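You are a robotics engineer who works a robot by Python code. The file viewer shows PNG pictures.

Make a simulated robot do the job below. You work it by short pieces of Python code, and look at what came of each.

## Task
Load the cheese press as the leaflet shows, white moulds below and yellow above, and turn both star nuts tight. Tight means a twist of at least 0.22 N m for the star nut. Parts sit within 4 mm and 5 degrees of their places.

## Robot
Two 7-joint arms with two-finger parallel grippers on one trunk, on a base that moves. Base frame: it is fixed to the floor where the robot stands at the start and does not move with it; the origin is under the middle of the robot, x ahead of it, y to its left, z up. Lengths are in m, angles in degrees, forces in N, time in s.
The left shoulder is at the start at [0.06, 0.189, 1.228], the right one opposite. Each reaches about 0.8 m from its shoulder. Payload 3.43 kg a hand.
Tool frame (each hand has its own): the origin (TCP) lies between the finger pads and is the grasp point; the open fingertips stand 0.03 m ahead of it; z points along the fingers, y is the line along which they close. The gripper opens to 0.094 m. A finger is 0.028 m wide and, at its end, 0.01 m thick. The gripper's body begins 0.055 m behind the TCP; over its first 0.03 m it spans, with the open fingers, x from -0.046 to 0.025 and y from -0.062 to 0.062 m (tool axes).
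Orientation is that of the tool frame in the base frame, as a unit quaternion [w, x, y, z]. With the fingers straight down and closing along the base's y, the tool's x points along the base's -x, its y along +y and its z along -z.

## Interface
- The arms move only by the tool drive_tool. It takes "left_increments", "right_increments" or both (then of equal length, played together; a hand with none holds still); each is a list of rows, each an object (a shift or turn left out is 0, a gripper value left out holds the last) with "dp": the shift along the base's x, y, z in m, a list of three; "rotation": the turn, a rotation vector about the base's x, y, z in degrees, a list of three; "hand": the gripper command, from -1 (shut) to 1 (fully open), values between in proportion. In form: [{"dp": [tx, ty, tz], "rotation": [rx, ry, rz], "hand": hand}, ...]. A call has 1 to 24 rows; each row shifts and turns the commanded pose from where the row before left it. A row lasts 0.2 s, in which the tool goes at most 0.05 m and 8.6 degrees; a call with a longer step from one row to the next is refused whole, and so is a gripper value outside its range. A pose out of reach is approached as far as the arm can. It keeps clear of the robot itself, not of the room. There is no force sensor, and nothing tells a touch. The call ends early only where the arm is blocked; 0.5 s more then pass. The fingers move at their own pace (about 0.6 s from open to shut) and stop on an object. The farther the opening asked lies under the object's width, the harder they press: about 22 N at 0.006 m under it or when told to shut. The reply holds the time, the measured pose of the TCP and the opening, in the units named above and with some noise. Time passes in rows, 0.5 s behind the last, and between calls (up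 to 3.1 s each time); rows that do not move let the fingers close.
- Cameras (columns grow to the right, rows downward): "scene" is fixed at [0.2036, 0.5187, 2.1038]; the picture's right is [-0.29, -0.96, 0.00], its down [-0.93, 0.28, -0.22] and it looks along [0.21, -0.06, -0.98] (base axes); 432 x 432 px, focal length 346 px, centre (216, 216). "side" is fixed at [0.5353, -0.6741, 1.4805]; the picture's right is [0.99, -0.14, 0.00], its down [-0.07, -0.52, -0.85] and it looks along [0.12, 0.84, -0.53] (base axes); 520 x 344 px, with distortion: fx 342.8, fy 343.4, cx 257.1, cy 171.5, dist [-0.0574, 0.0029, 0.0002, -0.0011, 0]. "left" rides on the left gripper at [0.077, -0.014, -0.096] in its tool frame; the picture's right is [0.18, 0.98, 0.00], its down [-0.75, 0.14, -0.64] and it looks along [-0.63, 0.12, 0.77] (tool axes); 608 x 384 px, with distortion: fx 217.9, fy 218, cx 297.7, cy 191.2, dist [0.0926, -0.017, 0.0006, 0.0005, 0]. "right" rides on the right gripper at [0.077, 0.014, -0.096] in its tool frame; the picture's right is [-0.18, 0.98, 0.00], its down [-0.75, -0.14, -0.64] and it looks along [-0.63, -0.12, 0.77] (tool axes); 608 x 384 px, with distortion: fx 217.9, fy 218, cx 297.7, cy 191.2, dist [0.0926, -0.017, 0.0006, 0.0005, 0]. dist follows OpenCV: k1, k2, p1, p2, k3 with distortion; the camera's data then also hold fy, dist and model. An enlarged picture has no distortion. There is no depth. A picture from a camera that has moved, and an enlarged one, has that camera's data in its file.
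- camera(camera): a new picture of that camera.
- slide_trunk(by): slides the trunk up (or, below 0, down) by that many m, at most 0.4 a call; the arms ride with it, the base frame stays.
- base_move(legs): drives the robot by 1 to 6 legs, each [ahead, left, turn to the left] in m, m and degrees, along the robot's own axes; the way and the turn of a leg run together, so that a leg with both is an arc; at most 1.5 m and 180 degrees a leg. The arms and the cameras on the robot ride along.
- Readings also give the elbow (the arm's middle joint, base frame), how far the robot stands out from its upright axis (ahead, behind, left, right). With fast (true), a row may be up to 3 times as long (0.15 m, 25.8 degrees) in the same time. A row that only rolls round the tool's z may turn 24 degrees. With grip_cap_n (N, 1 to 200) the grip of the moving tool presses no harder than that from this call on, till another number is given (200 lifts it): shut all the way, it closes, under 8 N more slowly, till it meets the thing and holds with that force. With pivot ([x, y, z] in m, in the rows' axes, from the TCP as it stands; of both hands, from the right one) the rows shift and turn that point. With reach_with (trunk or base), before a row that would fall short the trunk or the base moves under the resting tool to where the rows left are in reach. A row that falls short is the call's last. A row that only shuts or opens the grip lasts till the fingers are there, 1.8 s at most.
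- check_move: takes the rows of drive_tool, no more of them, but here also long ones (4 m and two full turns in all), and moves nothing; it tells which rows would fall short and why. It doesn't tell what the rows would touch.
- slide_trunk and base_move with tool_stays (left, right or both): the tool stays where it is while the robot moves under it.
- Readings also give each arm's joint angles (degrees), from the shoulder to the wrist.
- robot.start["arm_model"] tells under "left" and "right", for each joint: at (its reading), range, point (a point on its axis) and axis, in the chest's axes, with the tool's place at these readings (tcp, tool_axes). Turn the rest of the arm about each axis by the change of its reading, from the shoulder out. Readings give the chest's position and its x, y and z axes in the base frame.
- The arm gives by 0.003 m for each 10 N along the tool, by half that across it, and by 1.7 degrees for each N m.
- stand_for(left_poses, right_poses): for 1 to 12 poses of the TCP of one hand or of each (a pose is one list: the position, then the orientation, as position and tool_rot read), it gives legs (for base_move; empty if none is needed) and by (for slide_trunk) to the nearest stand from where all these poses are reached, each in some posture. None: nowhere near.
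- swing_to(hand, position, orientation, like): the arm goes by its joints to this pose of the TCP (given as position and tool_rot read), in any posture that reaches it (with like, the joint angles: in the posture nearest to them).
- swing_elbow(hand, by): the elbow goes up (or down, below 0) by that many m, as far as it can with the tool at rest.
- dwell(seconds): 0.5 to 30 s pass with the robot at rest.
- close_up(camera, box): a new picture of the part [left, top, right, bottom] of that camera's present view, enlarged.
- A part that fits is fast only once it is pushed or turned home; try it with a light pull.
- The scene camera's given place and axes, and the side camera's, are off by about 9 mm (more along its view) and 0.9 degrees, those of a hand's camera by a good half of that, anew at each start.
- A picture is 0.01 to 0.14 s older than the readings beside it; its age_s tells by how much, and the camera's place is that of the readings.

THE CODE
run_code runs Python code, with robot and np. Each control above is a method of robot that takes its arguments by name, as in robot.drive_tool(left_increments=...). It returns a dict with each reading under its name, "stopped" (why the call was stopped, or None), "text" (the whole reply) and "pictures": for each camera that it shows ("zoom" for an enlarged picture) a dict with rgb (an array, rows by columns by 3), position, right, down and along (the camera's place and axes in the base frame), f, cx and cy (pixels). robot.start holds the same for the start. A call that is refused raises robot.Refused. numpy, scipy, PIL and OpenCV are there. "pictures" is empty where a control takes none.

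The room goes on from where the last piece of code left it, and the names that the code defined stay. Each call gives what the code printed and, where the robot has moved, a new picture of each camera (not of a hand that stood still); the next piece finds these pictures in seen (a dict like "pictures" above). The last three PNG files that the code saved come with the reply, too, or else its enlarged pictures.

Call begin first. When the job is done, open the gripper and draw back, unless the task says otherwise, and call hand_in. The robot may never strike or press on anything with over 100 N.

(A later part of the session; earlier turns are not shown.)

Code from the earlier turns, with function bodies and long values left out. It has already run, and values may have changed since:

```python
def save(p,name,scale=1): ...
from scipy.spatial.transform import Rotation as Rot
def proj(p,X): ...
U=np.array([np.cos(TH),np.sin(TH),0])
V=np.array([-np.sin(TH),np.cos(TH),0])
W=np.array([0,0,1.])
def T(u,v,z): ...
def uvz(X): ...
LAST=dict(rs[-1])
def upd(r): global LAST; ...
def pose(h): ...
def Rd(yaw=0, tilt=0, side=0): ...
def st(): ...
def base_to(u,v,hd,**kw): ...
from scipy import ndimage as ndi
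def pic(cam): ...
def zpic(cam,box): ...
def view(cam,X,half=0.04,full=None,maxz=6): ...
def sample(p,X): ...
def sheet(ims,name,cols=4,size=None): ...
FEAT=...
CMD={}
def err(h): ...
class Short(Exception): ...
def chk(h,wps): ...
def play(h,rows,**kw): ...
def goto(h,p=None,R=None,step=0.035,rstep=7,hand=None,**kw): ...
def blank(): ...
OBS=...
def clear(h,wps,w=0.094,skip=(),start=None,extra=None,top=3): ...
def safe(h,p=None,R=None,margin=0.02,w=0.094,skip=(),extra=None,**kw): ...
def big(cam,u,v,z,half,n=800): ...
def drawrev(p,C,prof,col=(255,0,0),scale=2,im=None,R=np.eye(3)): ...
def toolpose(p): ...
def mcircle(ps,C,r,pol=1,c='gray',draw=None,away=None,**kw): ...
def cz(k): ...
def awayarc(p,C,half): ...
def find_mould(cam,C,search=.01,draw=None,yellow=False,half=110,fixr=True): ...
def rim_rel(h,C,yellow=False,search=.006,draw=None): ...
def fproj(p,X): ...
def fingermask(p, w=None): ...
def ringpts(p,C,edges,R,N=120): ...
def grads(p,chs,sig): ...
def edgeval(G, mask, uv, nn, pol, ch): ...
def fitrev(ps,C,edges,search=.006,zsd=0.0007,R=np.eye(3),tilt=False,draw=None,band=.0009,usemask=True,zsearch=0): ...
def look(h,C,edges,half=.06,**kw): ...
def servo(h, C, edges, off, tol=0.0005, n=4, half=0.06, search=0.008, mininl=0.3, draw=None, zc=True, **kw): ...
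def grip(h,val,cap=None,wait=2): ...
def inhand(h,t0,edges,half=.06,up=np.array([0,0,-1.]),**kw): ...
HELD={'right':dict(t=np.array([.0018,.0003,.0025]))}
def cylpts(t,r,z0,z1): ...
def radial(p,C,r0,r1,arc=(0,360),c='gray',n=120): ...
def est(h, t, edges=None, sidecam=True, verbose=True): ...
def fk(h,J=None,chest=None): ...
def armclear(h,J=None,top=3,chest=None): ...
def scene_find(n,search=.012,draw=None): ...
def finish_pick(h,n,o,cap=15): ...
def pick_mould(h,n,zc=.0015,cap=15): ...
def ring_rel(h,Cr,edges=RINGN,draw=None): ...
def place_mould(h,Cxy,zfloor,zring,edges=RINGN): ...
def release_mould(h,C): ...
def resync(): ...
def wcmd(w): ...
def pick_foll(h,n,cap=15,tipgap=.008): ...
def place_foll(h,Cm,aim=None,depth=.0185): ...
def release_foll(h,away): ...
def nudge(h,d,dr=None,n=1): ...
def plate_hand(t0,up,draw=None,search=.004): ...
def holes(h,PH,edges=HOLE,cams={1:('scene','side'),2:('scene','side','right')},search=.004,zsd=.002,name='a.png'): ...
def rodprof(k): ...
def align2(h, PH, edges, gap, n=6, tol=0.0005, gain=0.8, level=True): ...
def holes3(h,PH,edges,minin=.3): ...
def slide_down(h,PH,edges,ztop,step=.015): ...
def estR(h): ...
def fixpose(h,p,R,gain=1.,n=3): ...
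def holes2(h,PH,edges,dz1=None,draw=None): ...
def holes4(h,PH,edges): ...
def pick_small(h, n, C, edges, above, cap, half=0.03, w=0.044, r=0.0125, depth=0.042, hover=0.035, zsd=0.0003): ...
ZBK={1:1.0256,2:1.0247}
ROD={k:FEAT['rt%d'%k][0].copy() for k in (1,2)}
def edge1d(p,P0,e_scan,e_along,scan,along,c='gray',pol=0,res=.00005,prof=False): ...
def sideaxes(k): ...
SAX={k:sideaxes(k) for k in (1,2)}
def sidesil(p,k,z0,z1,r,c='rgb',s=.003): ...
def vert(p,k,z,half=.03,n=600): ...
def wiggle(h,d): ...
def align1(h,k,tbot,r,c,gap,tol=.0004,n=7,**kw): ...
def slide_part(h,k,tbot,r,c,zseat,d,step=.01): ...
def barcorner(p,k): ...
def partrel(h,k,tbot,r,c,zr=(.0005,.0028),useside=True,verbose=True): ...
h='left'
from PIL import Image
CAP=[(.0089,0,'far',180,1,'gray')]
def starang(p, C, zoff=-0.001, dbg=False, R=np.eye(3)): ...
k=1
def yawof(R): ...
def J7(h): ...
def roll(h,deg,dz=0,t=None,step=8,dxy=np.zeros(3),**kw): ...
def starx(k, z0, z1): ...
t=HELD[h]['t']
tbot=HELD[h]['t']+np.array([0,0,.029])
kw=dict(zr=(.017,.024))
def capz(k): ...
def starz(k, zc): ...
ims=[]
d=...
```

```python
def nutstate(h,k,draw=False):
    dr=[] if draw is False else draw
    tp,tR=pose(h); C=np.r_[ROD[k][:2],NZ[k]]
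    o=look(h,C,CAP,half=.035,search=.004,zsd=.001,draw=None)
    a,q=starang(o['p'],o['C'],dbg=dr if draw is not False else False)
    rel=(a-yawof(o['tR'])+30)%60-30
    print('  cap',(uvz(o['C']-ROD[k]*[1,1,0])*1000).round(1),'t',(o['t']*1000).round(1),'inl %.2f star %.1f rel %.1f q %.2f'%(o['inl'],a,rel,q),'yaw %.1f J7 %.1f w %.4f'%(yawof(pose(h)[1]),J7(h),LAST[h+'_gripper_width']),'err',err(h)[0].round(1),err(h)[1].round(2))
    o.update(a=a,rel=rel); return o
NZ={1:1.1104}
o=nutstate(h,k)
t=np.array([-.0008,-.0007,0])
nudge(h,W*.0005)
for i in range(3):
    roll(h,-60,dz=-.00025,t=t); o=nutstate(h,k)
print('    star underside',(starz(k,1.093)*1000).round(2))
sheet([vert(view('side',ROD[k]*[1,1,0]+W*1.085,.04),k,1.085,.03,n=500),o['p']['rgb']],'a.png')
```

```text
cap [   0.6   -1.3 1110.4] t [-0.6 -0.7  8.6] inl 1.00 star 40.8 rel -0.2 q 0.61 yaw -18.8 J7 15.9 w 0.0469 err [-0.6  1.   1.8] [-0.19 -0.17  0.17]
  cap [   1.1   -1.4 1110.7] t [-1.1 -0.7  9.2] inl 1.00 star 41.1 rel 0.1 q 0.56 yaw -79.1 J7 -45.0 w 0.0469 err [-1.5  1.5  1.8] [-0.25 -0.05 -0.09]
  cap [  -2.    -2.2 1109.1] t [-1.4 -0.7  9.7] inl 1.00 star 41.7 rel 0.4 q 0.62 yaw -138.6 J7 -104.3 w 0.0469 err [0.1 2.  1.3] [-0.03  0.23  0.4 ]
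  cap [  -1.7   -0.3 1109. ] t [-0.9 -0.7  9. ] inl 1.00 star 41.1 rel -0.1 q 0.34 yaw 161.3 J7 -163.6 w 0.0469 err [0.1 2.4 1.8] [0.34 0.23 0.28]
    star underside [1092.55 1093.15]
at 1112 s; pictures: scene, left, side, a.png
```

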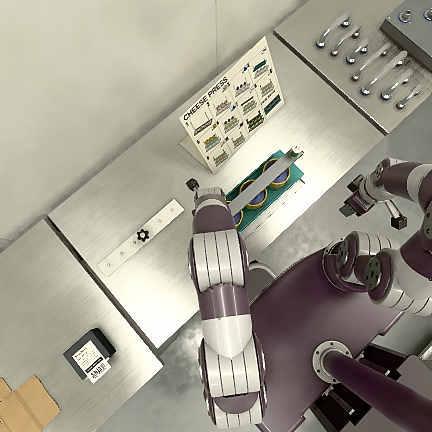

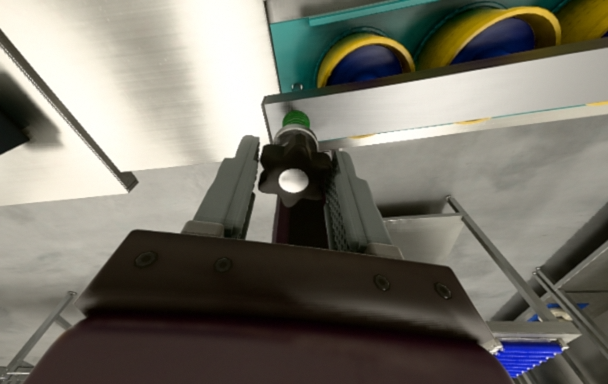

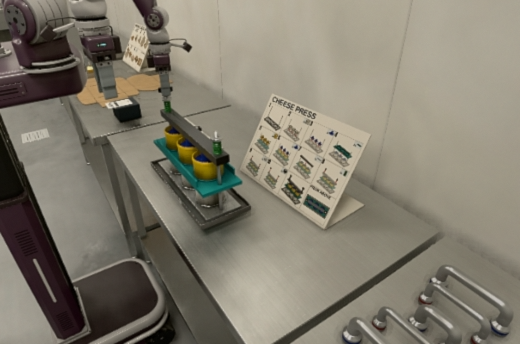

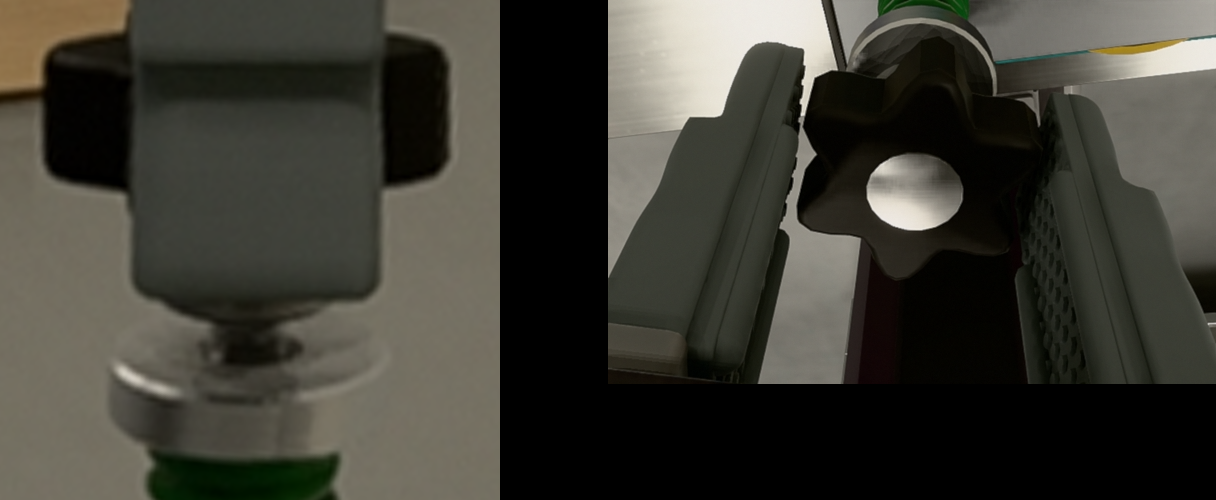

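```python
nudge(h,W*.0035,n=3); print('pull: star underside',(starz(k,1.093)*1000).round(2),err(h)[0].round(1))
nudge(h,-W*.0018,n=2); print('neutral',(starz(k,1.093)*1000).round(2),err(h)[0].round(1))
grip(h,wcmd(.062),12,wait=3); print('open',(starz(k,1.093)*1000).round(2),err(h)[0].round(1))
o=nutstate(h,k)
roll(h,330,t=t); NZ[1]=1.1096
dr=[]; o=nutstate(h,k,draw=dr)
sheet([vert(view('side',ROD[k]*[1,1,0]+W*1.085,.04),k,1.085,.03,n=500)]+dr,'a.png')
```

```text
pull: star underside [1092.9  1093.05] [ 0.1  2.4 -1.7]
neutral [1092.65 1093.05] [0.1 2.4 0.1]
open [1092.65 1093.05] [ 1.1  1.3 -0.4]
  cap [  -1.4   -0.3 1107.9] t [-1.5 -1.8 10. ] inl 1.00 star 41.2 rel -0.1 q 0.36 yaw 161.4 J7 -163.6 w 0.0617 err [ 1.1  1.3 -0.4] [0.43 0.44 0.4 ]
  cap [  -1.4   -0.6 1108.8] t [-0.5 -2.2 10.5] inl 1.00 star 42.0 rel -29.6 q 0.67 yaw 131.6 J7 166.7 w 0.0617 err [-0.1  1.6  0.9] [0.12 0.34 0.56]
at 1124 s; pictures: scene, left, side, a.png
```

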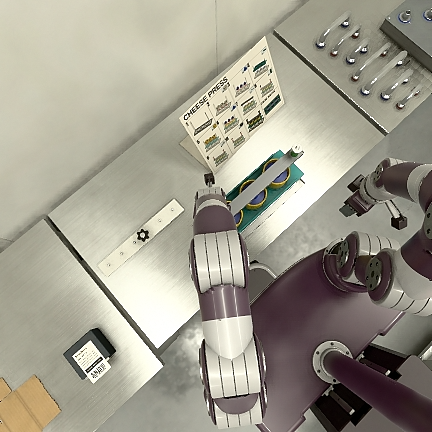

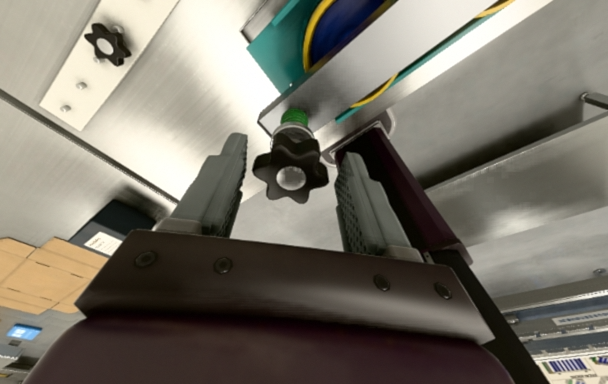

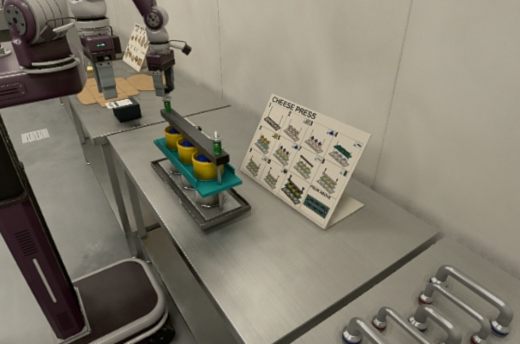

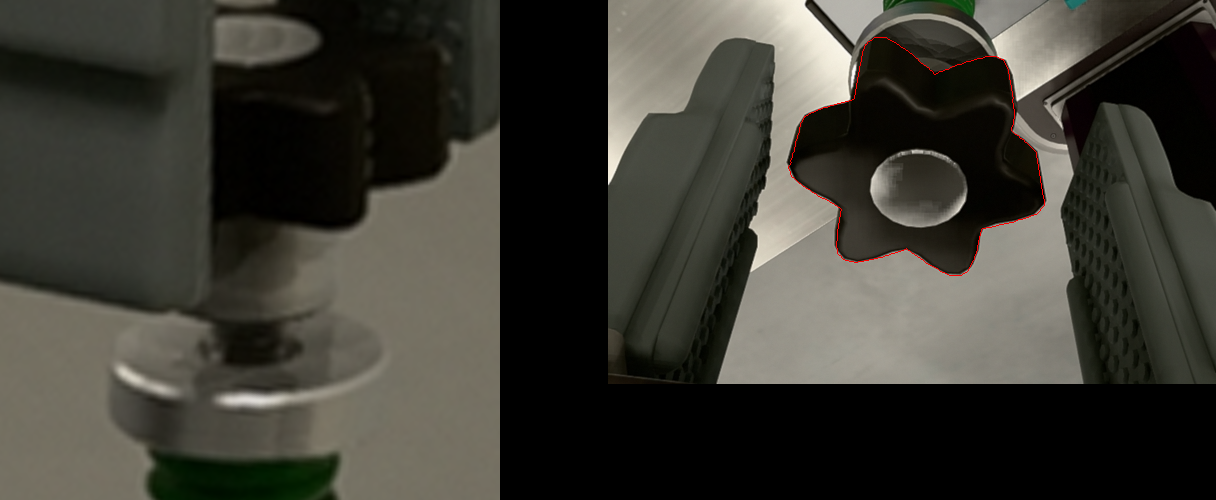

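```python
TP=np.array([0,-.0007,0]); TURN={1:180.,2:0.}; NZ0={1:1.1104}
def ncap(h,k,star=False,draw=None):
    NZ[k]=NZ0[k]-TURN[k]/360*.0015
    o=look(h,np.r_[ROD[k][:2],NZ[k]],CAP,half=.035,search=.004,zsd=.0006)
    o['yaw']=yawof(o['tR'])
    if star:
        a,q=starang(o['p'],o['C'],dbg=draw if draw is not None else False); o.update(a=a,q=q,rel=(a-o['yaw']+30)%60-30)
    return o
def backroll(h,k,deg,n=3,gain=.8):
    A=[];b=[];zs=[]
    for i in range(n+1):
        if i: roll(h,deg/n,t=TP)
        o=ncap(h,k)
        if o['inl']<.6: print('poor cap fit',o['inl']); continue
        A.append(o['tR'][:2,1]); b.append(o['t'][1]-TP[1]); zs.append(o['t'][2])
    A=np.array(A); b=np.array(b); x=np.linalg.solve(A.T@A+.15*np.eye(2),A.T@b)
    print('  y offs',(b*1000).round(1),'shift',(uvz(np.r_[x,0])*1000).round(2),'tz',(np.array(zs)*1000).round(1))
    if np.linalg.norm(x)>.004: raise Short('large offset')
    return np.r_[x*gain,0]
x=backroll(h,k,-210,n=3); nudge(h,x); x=backroll(h,k,180,n=3); nudge(h,x*.7)
def stroke(h,k,deg=300,cap=14,n=3):
    w=grip(h,-1,cap,wait=3); o0=ncap(h,k,True); s='  grip w %.4f rel %.1f err %s |'%(w,o0['rel'],err(h)[0].round(1))
    for i in range(n):
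        roll(h,-deg/n,dz=-deg/n/360*.0015,t=TP); TURN[k]+=deg/n; o=ncap(h,k,True); e=err(h)
        s+=' rel %.1f (q %.1f) ez %.1f eyaw %.2f |'%(o['rel'],o['q'],e[0][2],e[1][2])
        slip=(o['rel']-o0['rel']+30)%60-30
        if abs(slip)>4 and o['q']>.3: print(s,'SLIP'); return False
    print(s,'J7 %.0f turn %.0f'%(J7(h),TURN[k])); return True
ok=stroke(h,k)
print('star underside',(starz(k,NZ[k]-.0167)*1000).round(2),(NZ[k]-.0167)*1000)
sheet([vert(view('side',ROD[k]*[1,1,0]+W*1.085,.04),k,1.085,.03,n=500)],'a.png')
```

```text
y offs [-1.5 -0.  -0.5 -1.1] shift [-0.04  0.14  0.  ] tz [10.4  9.2  9.9 10.3]
  y offs [-1.2 -0.6  0.2 -1. ] shift [-0.2  -0.28  0.  ] tz [10.3  9.5  9.   9.3]
  grip w 0.0466 rel 0.3 err [0.1 2.1 0.8] | rel 0.4 (q 0.6) ez 1.8 eyaw 0.22 | rel 1.4 (q 0.5) ez 0.4 eyaw 0.23 | rel 0.1 (q 0.4) ez 1.6 eyaw 0.05 | J7 -163 turn 480
star underside [1091.4 1091.9] 1091.7
at 1148 s; pictures: scene, left, side, a.png
```

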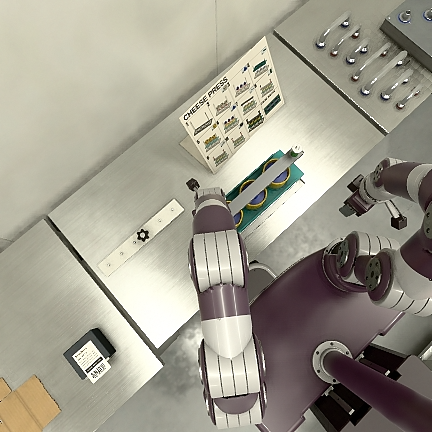

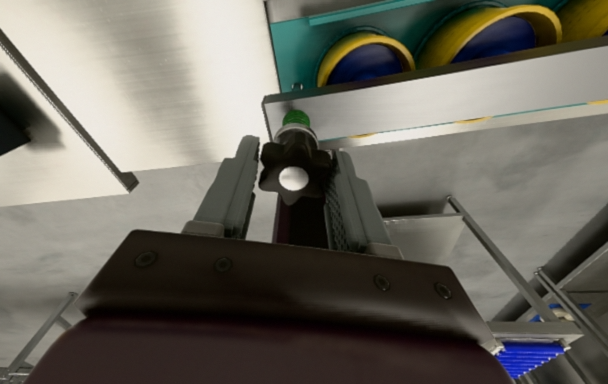

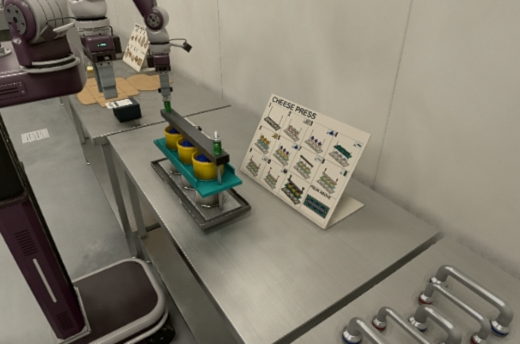

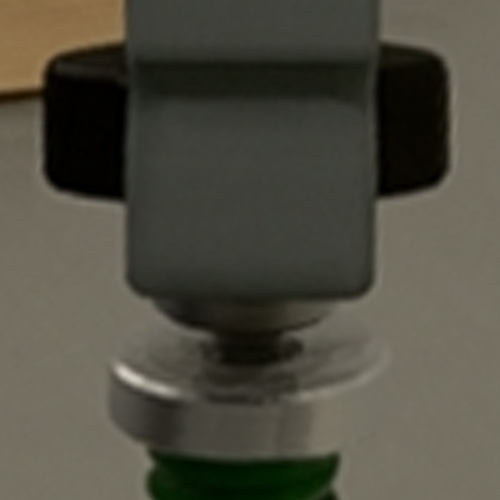

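```python
def cycle(h,k,deg=300,cap=14):
    grip(h,wcmd(.062),cap,wait=3)
    x=backroll(h,k,deg,n=3,gain=.6); nudge(h,x)
    return stroke(h,k,deg,cap)
for i in range(4):
    ok=cycle(h,k)
    print('star underside',(starz(k,NZ[k]-.0167)*1000).round(2),round((NZ[k]-.0167)*1000,2))
    if not ok: break
sheet([vert(view('side',ROD[k]*[1,1,0]+W*1.075,.05),k,1.075,.04,n=700)],'a.png')
```

```text
y offs [-1.3 -0.3 -0.8 -0.9] shift [0.43 0.28 0.  ] tz [11.7 11.6 11.3 10.9]
  grip w 0.0467 rel 0.7 err [-0.3  1.2  1.8] | rel 0.7 (q 0.6) ez 1.8 eyaw -0.00 | rel 1.5 (q 0.5) ez 2.1 eyaw 0.07 | rel 0.5 (q 0.4) ez 2.2 eyaw 0.40 | J7 -163 turn 780
star underside [1090.15 1090.75] 1090.45
  y offs [-1.4 -1.4 -0.1 -0.5] shift [-0.29  0.75  0.  ] tz [12.8 12.  11.8 13.2]
  grip w 0.0466 rel 1.0 err [0.6 0.4 5.1] | rel 1.4 (q 0.6) ez 3.2 eyaw -0.00 | rel 2.1 (q 0.5) ez 4.2 eyaw 0.07 | rel 1.0 (q 0.4) ez 4.2 eyaw 0.28 | J7 -164 turn 1080
star underside [1088.95 1089.5 ] 1089.2
  y offs [-1.3 -0.6 -0.9 -0.6] shift [0.13 0.27 0.  ] tz [13.5 13.7 12.9 14.3]
  grip w 0.0467 rel 1.1 err [0.4 1.7 4.7] | rel 1.6 (q 0.6) ez 4.9 eyaw 0.47 | rel 2.3 (q 0.5) ez 4.9 eyaw -0.09 | rel 1.2 (q 0.4) ez 5.3 eyaw 0.17 | J7 -164 turn 1380
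star underside [1087.85 1088.35] 1087.95
  y offs [-0.4 -0.5 -1.5 -0.8] shift [ 0.29 -0.43  0.  ] tz [14.8 14.9 14.7 14.8]
  grip w 0.0466 rel 1.2 err [-0.5  1.8  4.5] | rel -20.4 (q 0.7) ez 5.8 eyaw 0.33 | SLIP
star underside [1087.83 1082.73] 1087.53
at 1226 s; pictures: scene, left, side, a.png
```

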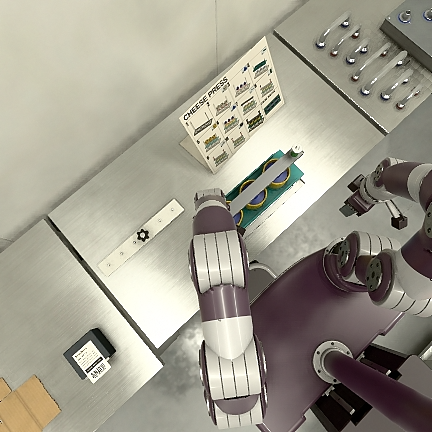

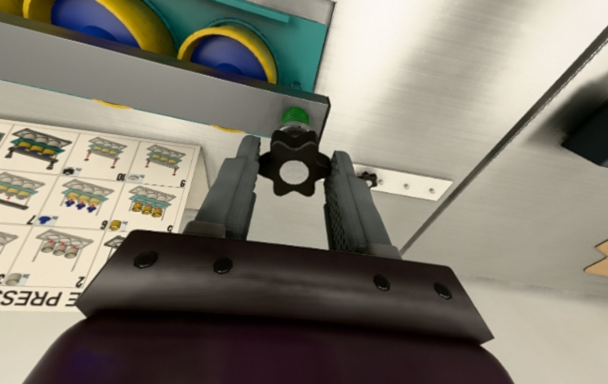

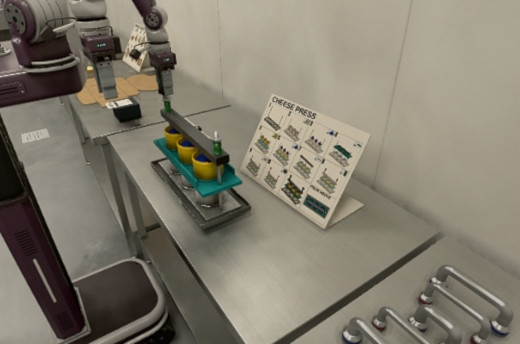

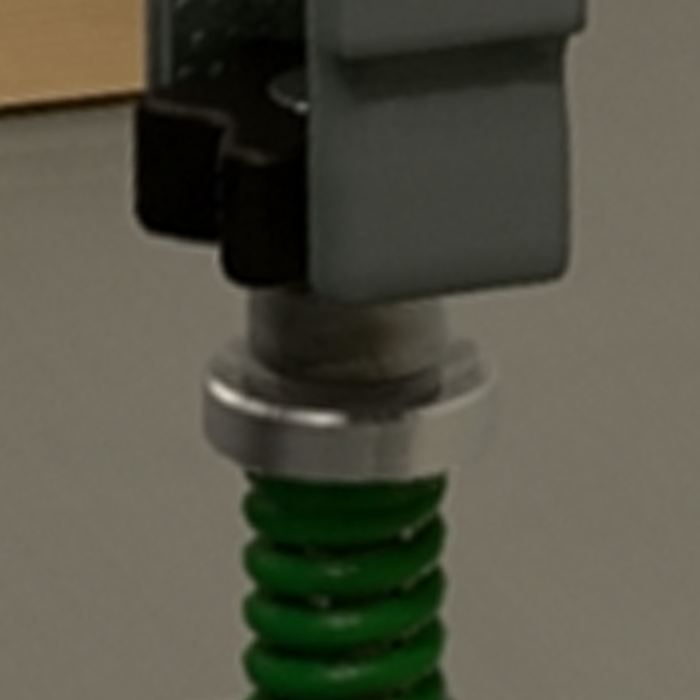

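```python
print(LAST['text'])
BOX=[60,30,335,150]
pA=[zpic(h,BOX) for i in range(2)]; rA=(yawof(pose(h)[1]),J7(h),pose(h)[0].copy())
upd(robot.dwell(seconds=1.0)); pB=[zpic(h,BOX) for i in range(2)]; rB=(yawof(pose(h)[1]),J7(h),pose(h)[0].copy())
grip(h,wcmd(.062),14,wait=3); pC=[zpic(h,BOX) for i in range(2)]; rC=(yawof(pose(h)[1]),J7(h),pose(h)[0].copy())
print(rA,rB,rC)
sheet([pA[0]['rgb'],pC[0]['rgb']],'a.png')
```

```text
time_s: 1225.9
left_position: [0.3999, 0.4883, 1.1191]
left_tool_rot: [0.003, -0.233, 0.973, 0.0]
left_gripper_width: 0.0455
left_joint angles: [-35.1, 31.2, 33.5, 88.1, -0.3, 26.8, 36.3]
left_elbow: [0.2431, 0.5114, 1.5501]
right_position: [0.3121, 0.1307, 1.2401]
right_tool_rot: [0.0, -0.225, 0.974, 0.001]
right_gripper_width: 0.0461
right_joint angles: [56.1, -18.6, 30.0, 143.5, 0.2, 25.0, -56.3]
right_elbow: [0.1848, 0.2038, 1.6758]
left joints allow a turn about the tool's z of: [200.0, -130.0]
trunk travel left (down, up): [-0.948, 0.042]
robot x, y, heading: [0.0319, 0.3552, 26.0]
stands out: [0.439, 0.253, 0.278, 0.378]
chest position: [0.0355, 0.3535, 1.3772]
chest axes: [[0.8989, 0.4381, -0.0009], [-0.4381, 0.8989, 0.0013], [0.0014, -0.0008, 1.0]]
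(np.float64(1.333320459974777), 36.3, array([0.3999, 0.4883, 1.1191])) (np.float64(1.3601484232533982), 36.4, array([0.3999, 0.4883, 1.1191])) (np.float64(1.360378888058304), 36.3, array([0.397 , 0.4879, 1.1187]))
at 1228 s; pictures: scene, left, side, a.png
```

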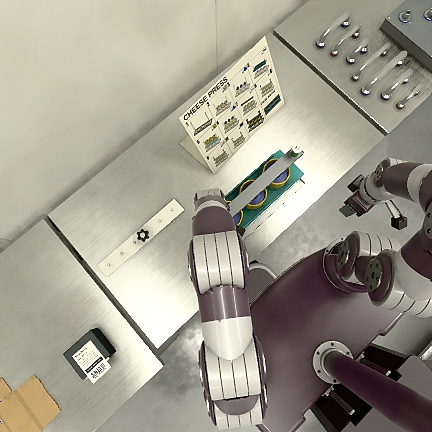

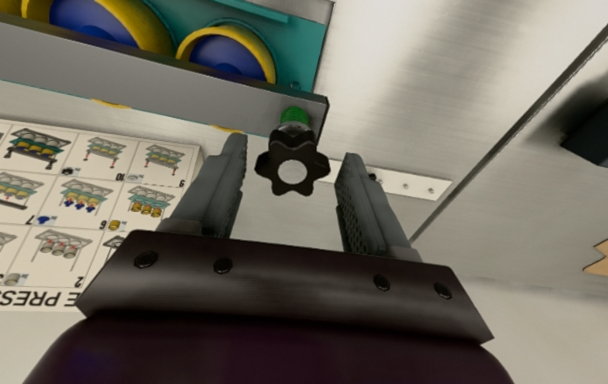

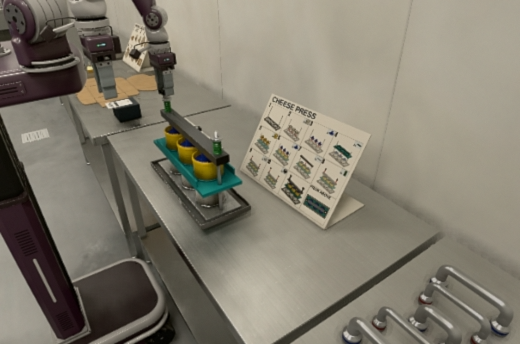

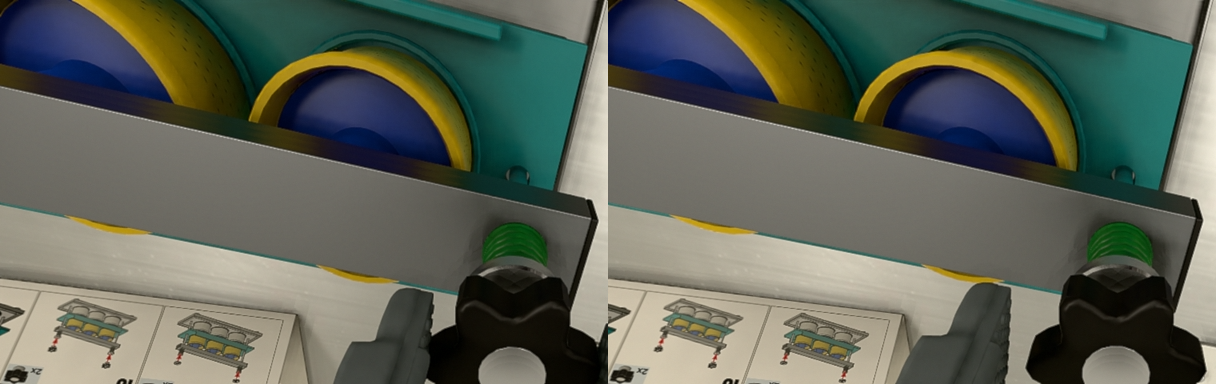

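```python
def barang(p,ref,k,vs,zb=None):
    q=dict(p); q.update({kk:ref[kk] for kk in ('position','right','down','along')})
    out=[]
    for u0 in (-.017,.017):
        pts=[]
        for v in vs:
            P0=T(uvz(ROD[k])[0],v,ZBK[k]); s=np.arange(u0-.005,u0+.005,.00004); a=np.linspace(-.004,.004,24)
            im=sample(q,P0+s[None,:,None]*U+a[:,None,None]*V).astype(np.float32)
            g=np.sqrt((np.gradient(ndi.gaussian_filter1d(im,5,axis=1),axis=1)**2).sum(-1)).mean(0); j=g.argmax()
            lo,hi=max(j-8,0),j+9; w=np.maximum(g[lo:hi]-.6*g[j],0); pts.append((w@s[lo:hi])/w.sum())
        pts=np.array(pts); out.append(pts)
    return np.array(out)
vs=np.arange(.09,.235,.01)
E=[barang(p,pA[0],1,vs) for p in pA+pB+pC]
print((E[0]*1000).round(2))
for e in E[1:]:
    dd=e-E[0]; print([ (round(float(np.degrees(np.polyfit(vs,r,1)[0])),3), round(float(np.std(r-np.polyval(np.polyfit(vs,r,1),vs))*1000),3)) for r in dd], (dd.mean(1)*1000).round(2))
resync(); goto(h,CMD[h][0]+W*.05,step=.012)
ps=view('side',ROD[k]*[1,1,0]+W*1.075,.03)
im=vert(ps,k,1.075,.025,n=1000); Image.fromarray(im).save('a.png')
pr=view('right',ROD[k]*[1,1,0]+W*1.075,.03)
if pr is not None: save(pr,'b.png',2)
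```

```text
[[-19.44 -20.93 -20.97 -20.98 -20.97 -20.96 -20.95 -20.97 -20.97 -20.95 -20.97 -20.98 -20.99 -20.98 -20.96]
 [ 19.19  19.24  18.31  18.96  19.41  19.29  19.32  19.34  19.38  19.42  19.47  18.33  19.38  19.72  20.38]]
[(0.0, 0.001), (-0.0, 0.002)] [-0.  0.]
[(0.012, 0.015), (-0.153, 0.321)] [-0.04 -0.13]
[(0.012, 0.015), (-0.153, 0.321)] [-0.04 -0.13]
[(0.008, 0.003), (0.21, 0.587)] [0.05 0.19]
[(-0.003, 0.018), (0.206, 0.587)] [0.06 0.2 ]
at 1230 s; pictures: scene, left, side, a.png, b.png
```

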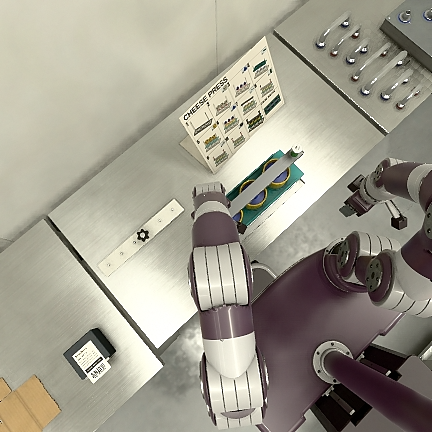

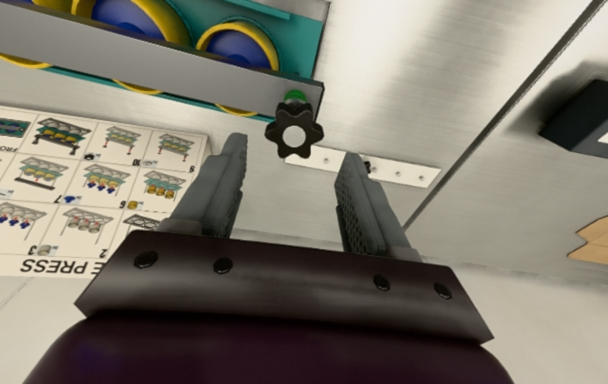

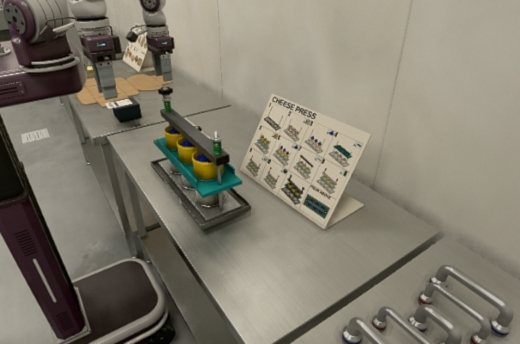

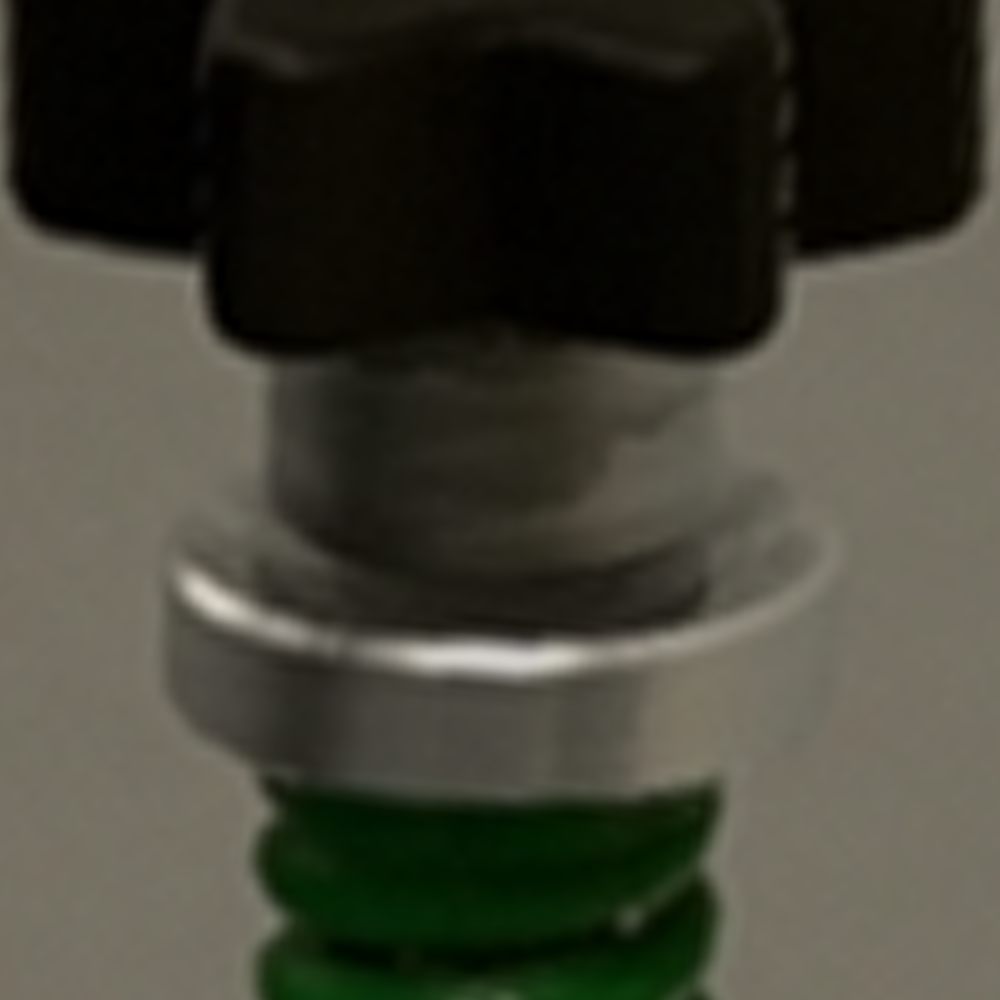

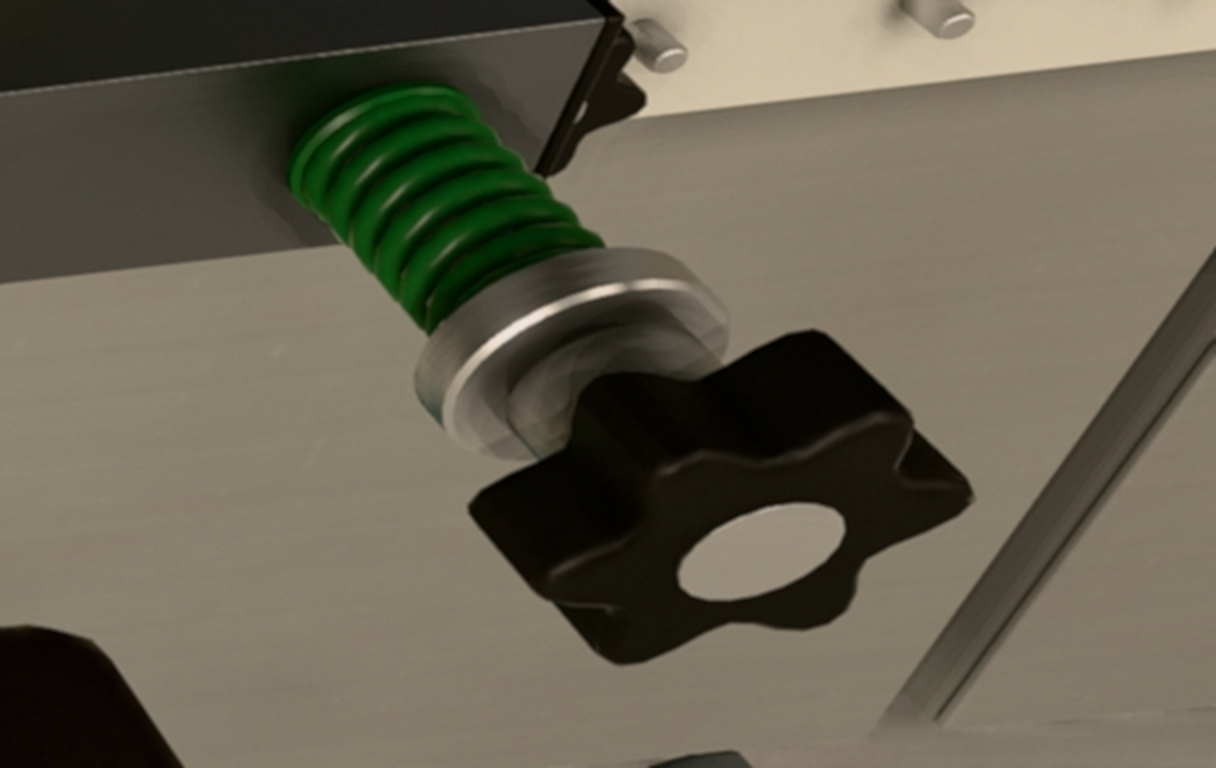

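```python
print('star underside now',(starz(k,1.0878)*1000).round(2))
def roll(h,deg,dz=0,t=None,step=8,**kw):
    t=np.zeros(3) if t is None else np.array([t[0],t[1],0]); n=int(max(1,np.ceil(abs(deg)/step))); p,R=CMD[h]; rows=[]; done=np.zeros(3); da=0
    for i in range(1,n+1):
        R1=Rot.from_rotvec([0,0,np.radians(deg*i/n)]).as_matrix()@R; tot=np.round(R@t-R1@t+W*dz*i/n,4); a=round(deg*i/n,1)
        rows.append(dict(dp=np.round(tot-done,4).tolist(),rotation=[0,0,round(a-da,1)])); done=tot; da=a
    return play(h,rows,**kw)
def handyaw(h,k,ret=False):
    # yaw of the hand from the bar's near top edge in its own camera
    sgn=-1 if k==1 else 1; vr=uvz(ROD[k])[1]; ur=uvz(ROD[k])[0]; vs=vr+sgn*np.arange(.035,.145,.01)
    f=pic(h); uv=np.array([proj(f,T(ur-.021,v,ZBK[k])) for v in vs]); ok=(uv[:,0]>8)&(uv[:,0]<600)&(uv[:,1]>8)&(uv[:,1]<225); vs=vs[ok]; uv=uv[ok]
    box=[max(0,uv[:,0].min()-15),max(0,uv[:,1].min()-15),uv[:,0].max()+15,uv[:,1].max()+15]
    q=zpic(h,np.round(box)); pts=[]
    for v in vs:
        P0=T(ur,v,ZBK[k]); s=np.arange(-.0245,-.0175,.00004); a=np.linspace(-.004,.004,24)
        im=sample(q,P0+s[None,:,None]*U+a[:,None,None]*V).astype(np.float32)
        g=np.sqrt((np.gradient(ndi.gaussian_filter1d(im,5,axis=1),axis=1)**2).sum(-1)).mean(0); j=g.argmax()
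        lo,hi=max(j-8,0),j+9; w=np.maximum(g[lo:hi]-.6*g[j],0); pts.append((w@s[lo:hi])/w.sum())
    pts=np.array(pts); from scipy.stats import theilslopes
    sl,ic=theilslopes(pts,vs)[:2]; res=pts-sl*vs-ic; g=np.abs(res-np.median(res))<.0001; sl=np.polyfit(vs[g],pts[g],1)[0]
    return yawof(toolpose(q)[1])+np.degrees(sl), int(g.sum())
TURN[1]=1440.
R=Rd(-19); NZ[1]=1.1044
goto(h,np.r_[CMD[h][0][:2],NZ[1]+.03],R,step=.012)
o=servo(h,np.r_[ROD[k][:2],NZ[1]],CAP,W*.02-R@TP,half=.035,search=.004,zsd=.0005,tol=.0006)
nudge(h,o['C']+W*.004-R@TP-o['tp'],n=4)
dr=[]; o=ncap(h,k,True,dr); print((o['t']*1000).round(2),o['a'],o['rel'],o['q'],handyaw(h,k),yawof(CMD[h][1]),yawof(pose(h)[1]))
sheet([vert(view('side',ROD[k]*[1,1,0]+W*1.085,.04),k,1.085,.03,n=500)]+dr,'a.png'); st()
```

```text
star underside now [1087.85 1087.8 ]
  servo [  0.08  -0.59 -10.28] inl 1.0 at [0.5692 0.2656 1.1058]
  servo [-0.25 -0.13  0.94] inl 1.0 at [0.5683 0.2663 1.1042]
[ 0.74 -0.39  4.48] 41.11582082484016 0.29804993518025924 0.6814359737067784 (np.float64(-19.129597853831534), 11) -18.999999999999996 -19.062408018920927
left uvz [0.5698 0.2666 1.1086] z [-0.001  0.003 -1.   ] y [0.327 0.945 0.002] w 0.0617 J [-35.3, 33.1, 33.7, 86.9, -0.4, 26.6, 16.1]
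right uvz [ 0.3378 -0.0166  1.2402] z [ 0.002 -0.    -1.   ] y [-0.007  1.    -0.   ] w 0.0461 J [56.1, -18.6, 30.0, 143.5, 0.2, 25.0, -56.3]
base uv [0.1823 0.3066] hd 0.4 chest z 1.3772 out [0.44, 0.253, 0.279, 0.378] t 1232.8
at 1233 s; pictures: scene, left, side, a.png
```

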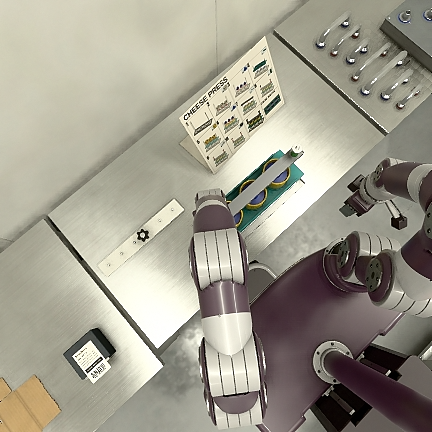

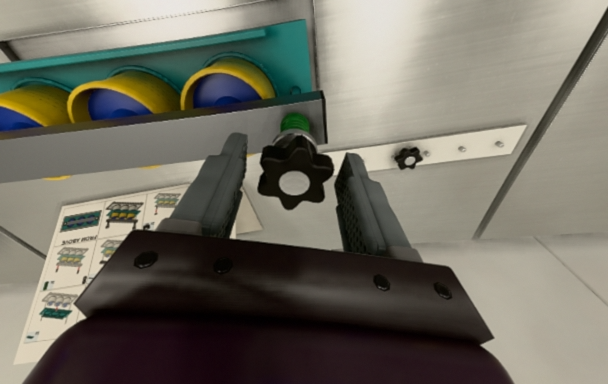

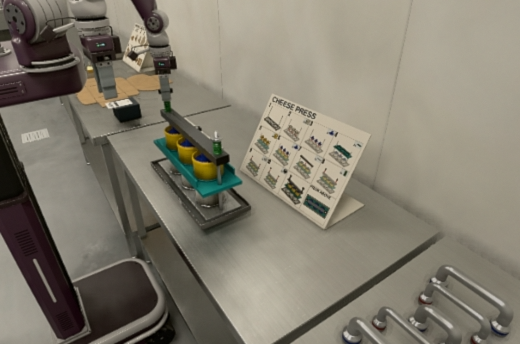

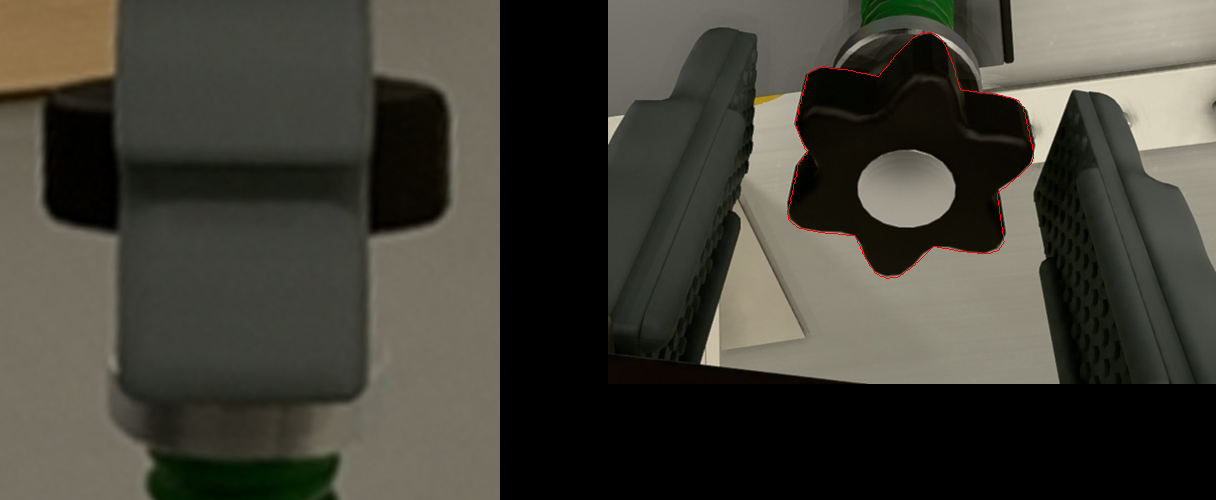

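```python
def rd(h,k,tag):
    y,n_=handyaw(h,k); o=ncap(h,k,True); c=yawof(CMD[h][1])
    print('%-8s cmd %.2f lag cam %.3f (n%d) read %.2f J7 %.1f | rel %.2f nut %.2f q %.2f w %.4f t %s'%(tag,c,y-c,n_,yawof(pose(h)[1])-c,J7(h),o['rel'],(o['rel']+y)%60,o['q'],LAST[h+'_gripper_width'],(o['t']*1000).round(1)))
    return y-c,(o['rel']+y)%60
roll(h,6,t=TP); rd(h,k,'open')
for i in range(3): roll(h,-2,t=TP); rd(h,k,'open')
grip(h,-1,14,wait=3); rd(h,k,'grip14')
for i in range(6): roll(h,-1,t=TP); rd(h,k,'turn')
```

```text
open     cmd -13.00 lag cam 0.051 (n11) read 0.03 J7 22.2 | rel -6.00 nut 41.05 q 0.68 w 0.0617 t [ 0.7 -0.5  4.2]
open     cmd -15.00 lag cam 0.176 (n11) read 0.07 J7 20.3 | rel -4.07 nut 41.10 q 0.68 w 0.0617 t [ 1.  -0.5  4.5]
open     cmd -17.00 lag cam 0.099 (n11) read 0.00 J7 18.1 | rel -2.03 nut 41.07 q 0.68 w 0.0617 t [ 0.6 -1.5  4.9]
open     cmd -19.00 lag cam -0.072 (n11) read -0.06 J7 16.2 | rel 0.24 nut 41.17 q 0.68 w 0.0617 t [ 0.8 -1.1  4.7]
grip14   cmd -19.00 lag cam -0.039 (n11) read -0.06 J7 15.1 | rel -0.21 nut 40.76 q 0.65 w 0.0465 t [ 0.2 -0.8  4.3]
turn     cmd -20.00 lag cam 0.273 (n11) read 0.13 J7 14.4 | rel 0.49 nut 40.77 q 0.65 w 0.0468 t [ 0.5 -0.8  4.3]
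turn     cmd -21.00 lag cam 0.409 (n11) read 0.21 J7 13.6 | rel 1.18 nut 40.59 q 0.65 w 0.0468 t [ 0.7 -0.8  4.1]
turn     cmd -22.00 lag cam 0.400 (n11) read 0.41 J7 12.7 | rel 2.15 nut 40.55 q 0.65 w 0.0468 t [ 0.4 -0.7  4.4]
turn     cmd -23.00 lag cam 0.201 (n11) read 0.26 J7 11.6 | rel 3.29 nut 40.49 q 0.65 w 0.0465 t [ 0.4 -0.7  4.3]
turn     cmd -24.00 lag cam 0.484 (n11) read 0.46 J7 10.9 | rel 4.07 nut 40.55 q 0.65 w 0.0465 t [ 0.5 -0.7  4.4]
turn     cmd -25.00 lag cam 0.167 (n11) read 0.09 J7 9.6 | rel 5.33 nut 40.50 q 0.65 w 0.0464 t [ 0.6 -0.7  4.3]
at 1239 s; pictures: scene, left, side, 3450_zoom.png, 3453_zoom.png, 3455_zoom.png
```

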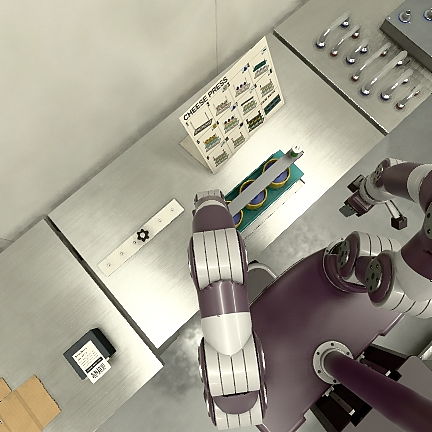

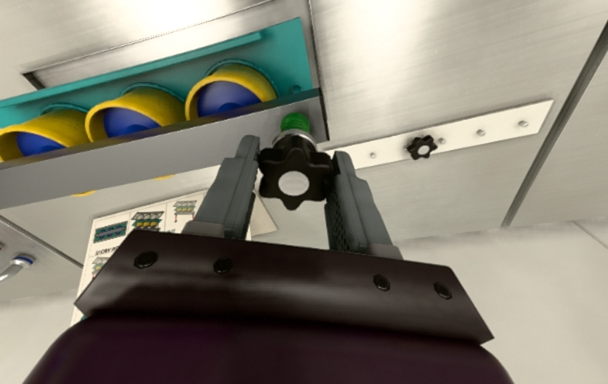

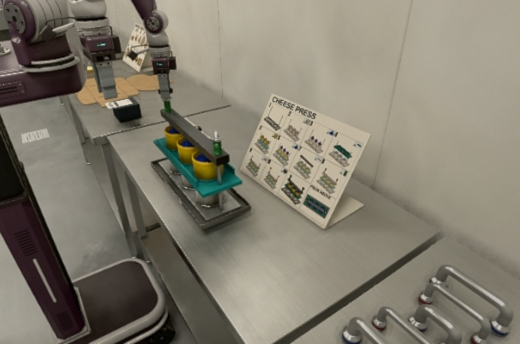

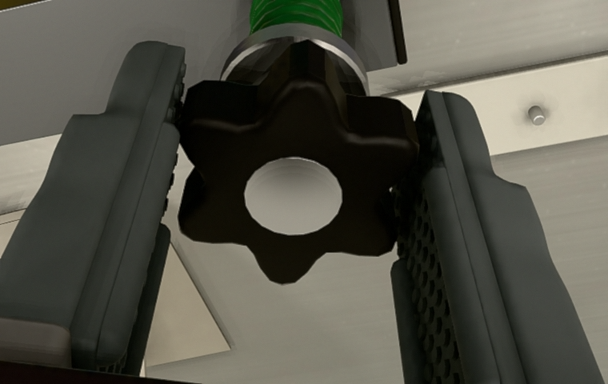

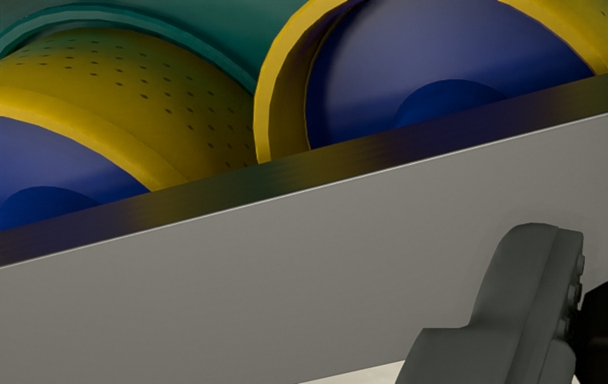

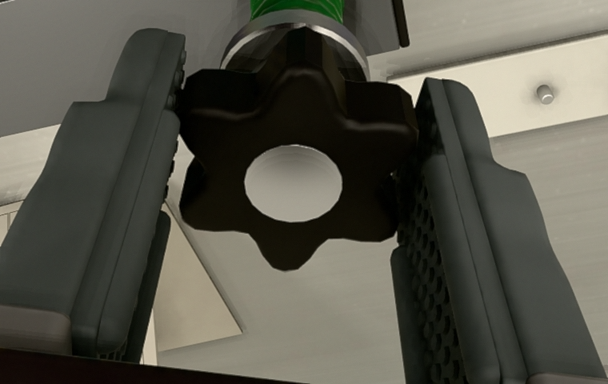

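```python
grip(h,wcmd(.062),200,wait=3); rd(h,k,'open')
roll(h,12,t=TP); roll(h,-2,t=TP); rd(h,k,'open')
grip(h,-1,200,wait=4); rd(h,k,'gripfull')
for i in range(8): roll(h,-1,t=TP); rd(h,k,'turn')
upd(robot.dwell(seconds=2)); rd(h,k,'dwell')
grip(h,wcmd(.062),200,wait=3); rd(h,k,'open'); blank()
```

```text
open     cmd -25.00 lag cam 0.035 (n11) read -0.03 J7 9.6 | rel 6.06 nut 41.09 q 0.68 w 0.0626 t [ 0.8 -0.4  3.6]
open     cmd -15.00 lag cam -0.163 (n11) read -0.27 J7 19.4 | rel -3.74 nut 41.10 q 0.68 w 0.0626 t [ 1.  -0.2  3.9]
gripfull cmd -15.00 lag cam -0.211 (n11) read -0.27 J7 19.4 | rel -3.70 nut 41.09 q 0.65 w 0.0464 t [ 0.3 -0.7  4.3]
turn     cmd -16.00 lag cam 0.522 (n11) read 0.50 J7 19.0 | rel -3.52 nut 41.00 q 0.64 w 0.0464 t [ 0.3 -0.7  4.3]
turn     cmd -17.00 lag cam 0.773 (n11) read 0.69 J7 18.3 | rel -2.78 nut 40.99 q 0.65 w 0.0461 t [ 0.2 -0.7  4.4]
turn     cmd -18.00 lag cam 1.061 (n11) read 0.89 J7 17.5 | rel -2.17 nut 40.89 q 0.65 w 0.0461 t [ 0.2 -0.7  4.3]
turn     cmd -19.00 lag cam 0.441 (n11) read 0.40 J7 15.8 | rel -0.77 nut 40.68 q 0.65 w 0.0461 t [ 0.6 -0.7  4.2]
turn     cmd -20.00 lag cam 0.705 (n11) read 0.59 J7 15.1 | rel -0.19 nut 40.51 q 0.66 w 0.0461 t [ 0.5 -0.7  4.4]
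turn     cmd -21.00 lag cam 0.657 (n11) read 0.67 J7 14.1 | rel 0.82 nut 40.47 q 0.65 w 0.0461 t [ 0.3 -0.7  4.3]
turn     cmd -22.00 lag cam 0.757 (n11) read 0.64 J7 13.1 | rel 1.74 nut 40.50 q 0.65 w 0.0461 t [-0.1 -0.7  4.3]
turn     cmd -23.00 lag cam 0.698 (n11) read 0.72 J7 12.1 | rel 2.81 nut 40.50 q 0.65 w 0.0461 t [-0.1 -0.7  4.3]
dwell    cmd -23.00 lag cam 0.570 (n11) read 0.72 J7 12.1 | rel 2.93 nut 40.50 q 0.65 w 0.0466 t [-0.1 -0.7  4.3]
open     cmd -23.00 lag cam 0.073 (n11) read 0.15 J7 11.6 | rel 4.04 nut 41.11 q 0.68 w 0.0623 t [ 0.1 -0.4  4.5]
at 1250 s; pictures: scene, left, side, a.png
```

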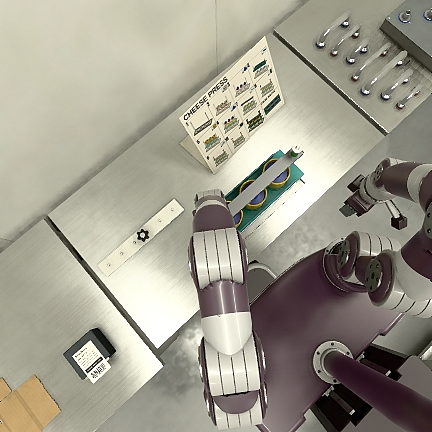

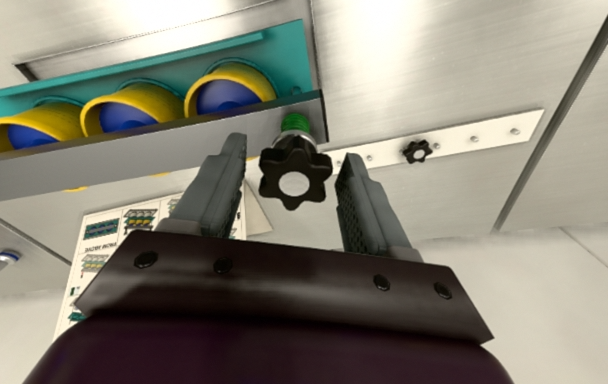

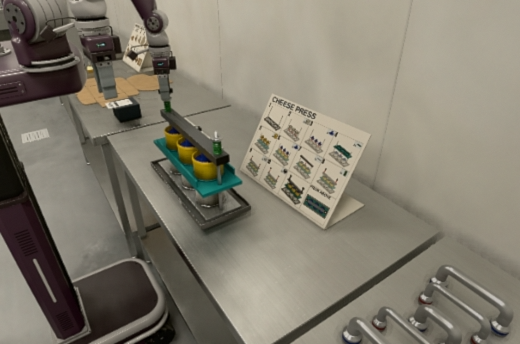

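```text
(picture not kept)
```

```python
HELD[h]=None
goto(h,CMD[h][0]+W*.075,step=.012)
OBS['nutA']=('cyl',ROD[1]*[1,1,0],.025,1.07,1.105)
safe(h,T(.65,.33,1.19),Rd(-55),w=.062)
base_to(.185,.41,0); resync()
upd(robot.slide_trunk(by=-.08,tool_stays='left')); resync()
safe(h,T(.7481,.4603,1.08),Rd(-90),w=.062)
safe(h,T(.7481,.4603,.92),Rd(-90),w=.062)
upd(robot.dwell(seconds=1.0))
dr=[]; o=look(h,FEAT['nut2'][0]-W*.001,CAP,half=.04,search=.005,zsd=.0005,draw=dr); print(uvz(o['C']),o['inl'])
a,q=starang(o['p'],o['C'],dbg=dr); yaw=-90+(a%60-30); print(a,q,yaw)
C=np.r_[o['C'][:2],.8395]
print(clear(h,[(C+W*.05,Rd(yaw)),(C+W*.007,Rd(yaw))],.062,skip=('nut2',),top=5), chk(h,[(C+W*.05,Rd(yaw)),(C+W*.007,Rd(yaw))])['text'])
sheet(dr,'a.png'); st()
```

```text
[0.7486 0.4609 0.8391] 1.0
26.40897645457322 0.7307929969792503 -93.59102354542678
[('strip', 0.0095), ('table', 0.0165), ('peg3', 0.0216), ('peg2', 0.0357), ('peg4', 0.0669)] every row is in reach
left uvz [0.7478 0.4617 0.9187] z [-0.003  0.001 -1.   ] y [ 1.     0.001 -0.003] w 0.0623 J [-15.4, 75.6, 15.9, 46.0, 0.1, 42.6, -75.1]
right uvz [0.3407 0.0871 1.1613] z [ 0.002 -0.    -1.   ] y [-0.007  1.    -0.   ] w 0.0461 J [56.3, -18.6, 30.9, 143.2, 0.3, 24.4, -56.5]
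base uv [0.1875 0.4083] hd 0.6 chest z 1.3006 out [0.612, 0.254, 0.269, 0.377] t 1262.2
at 1262 s; pictures: scene, right, left, side, a.png
```

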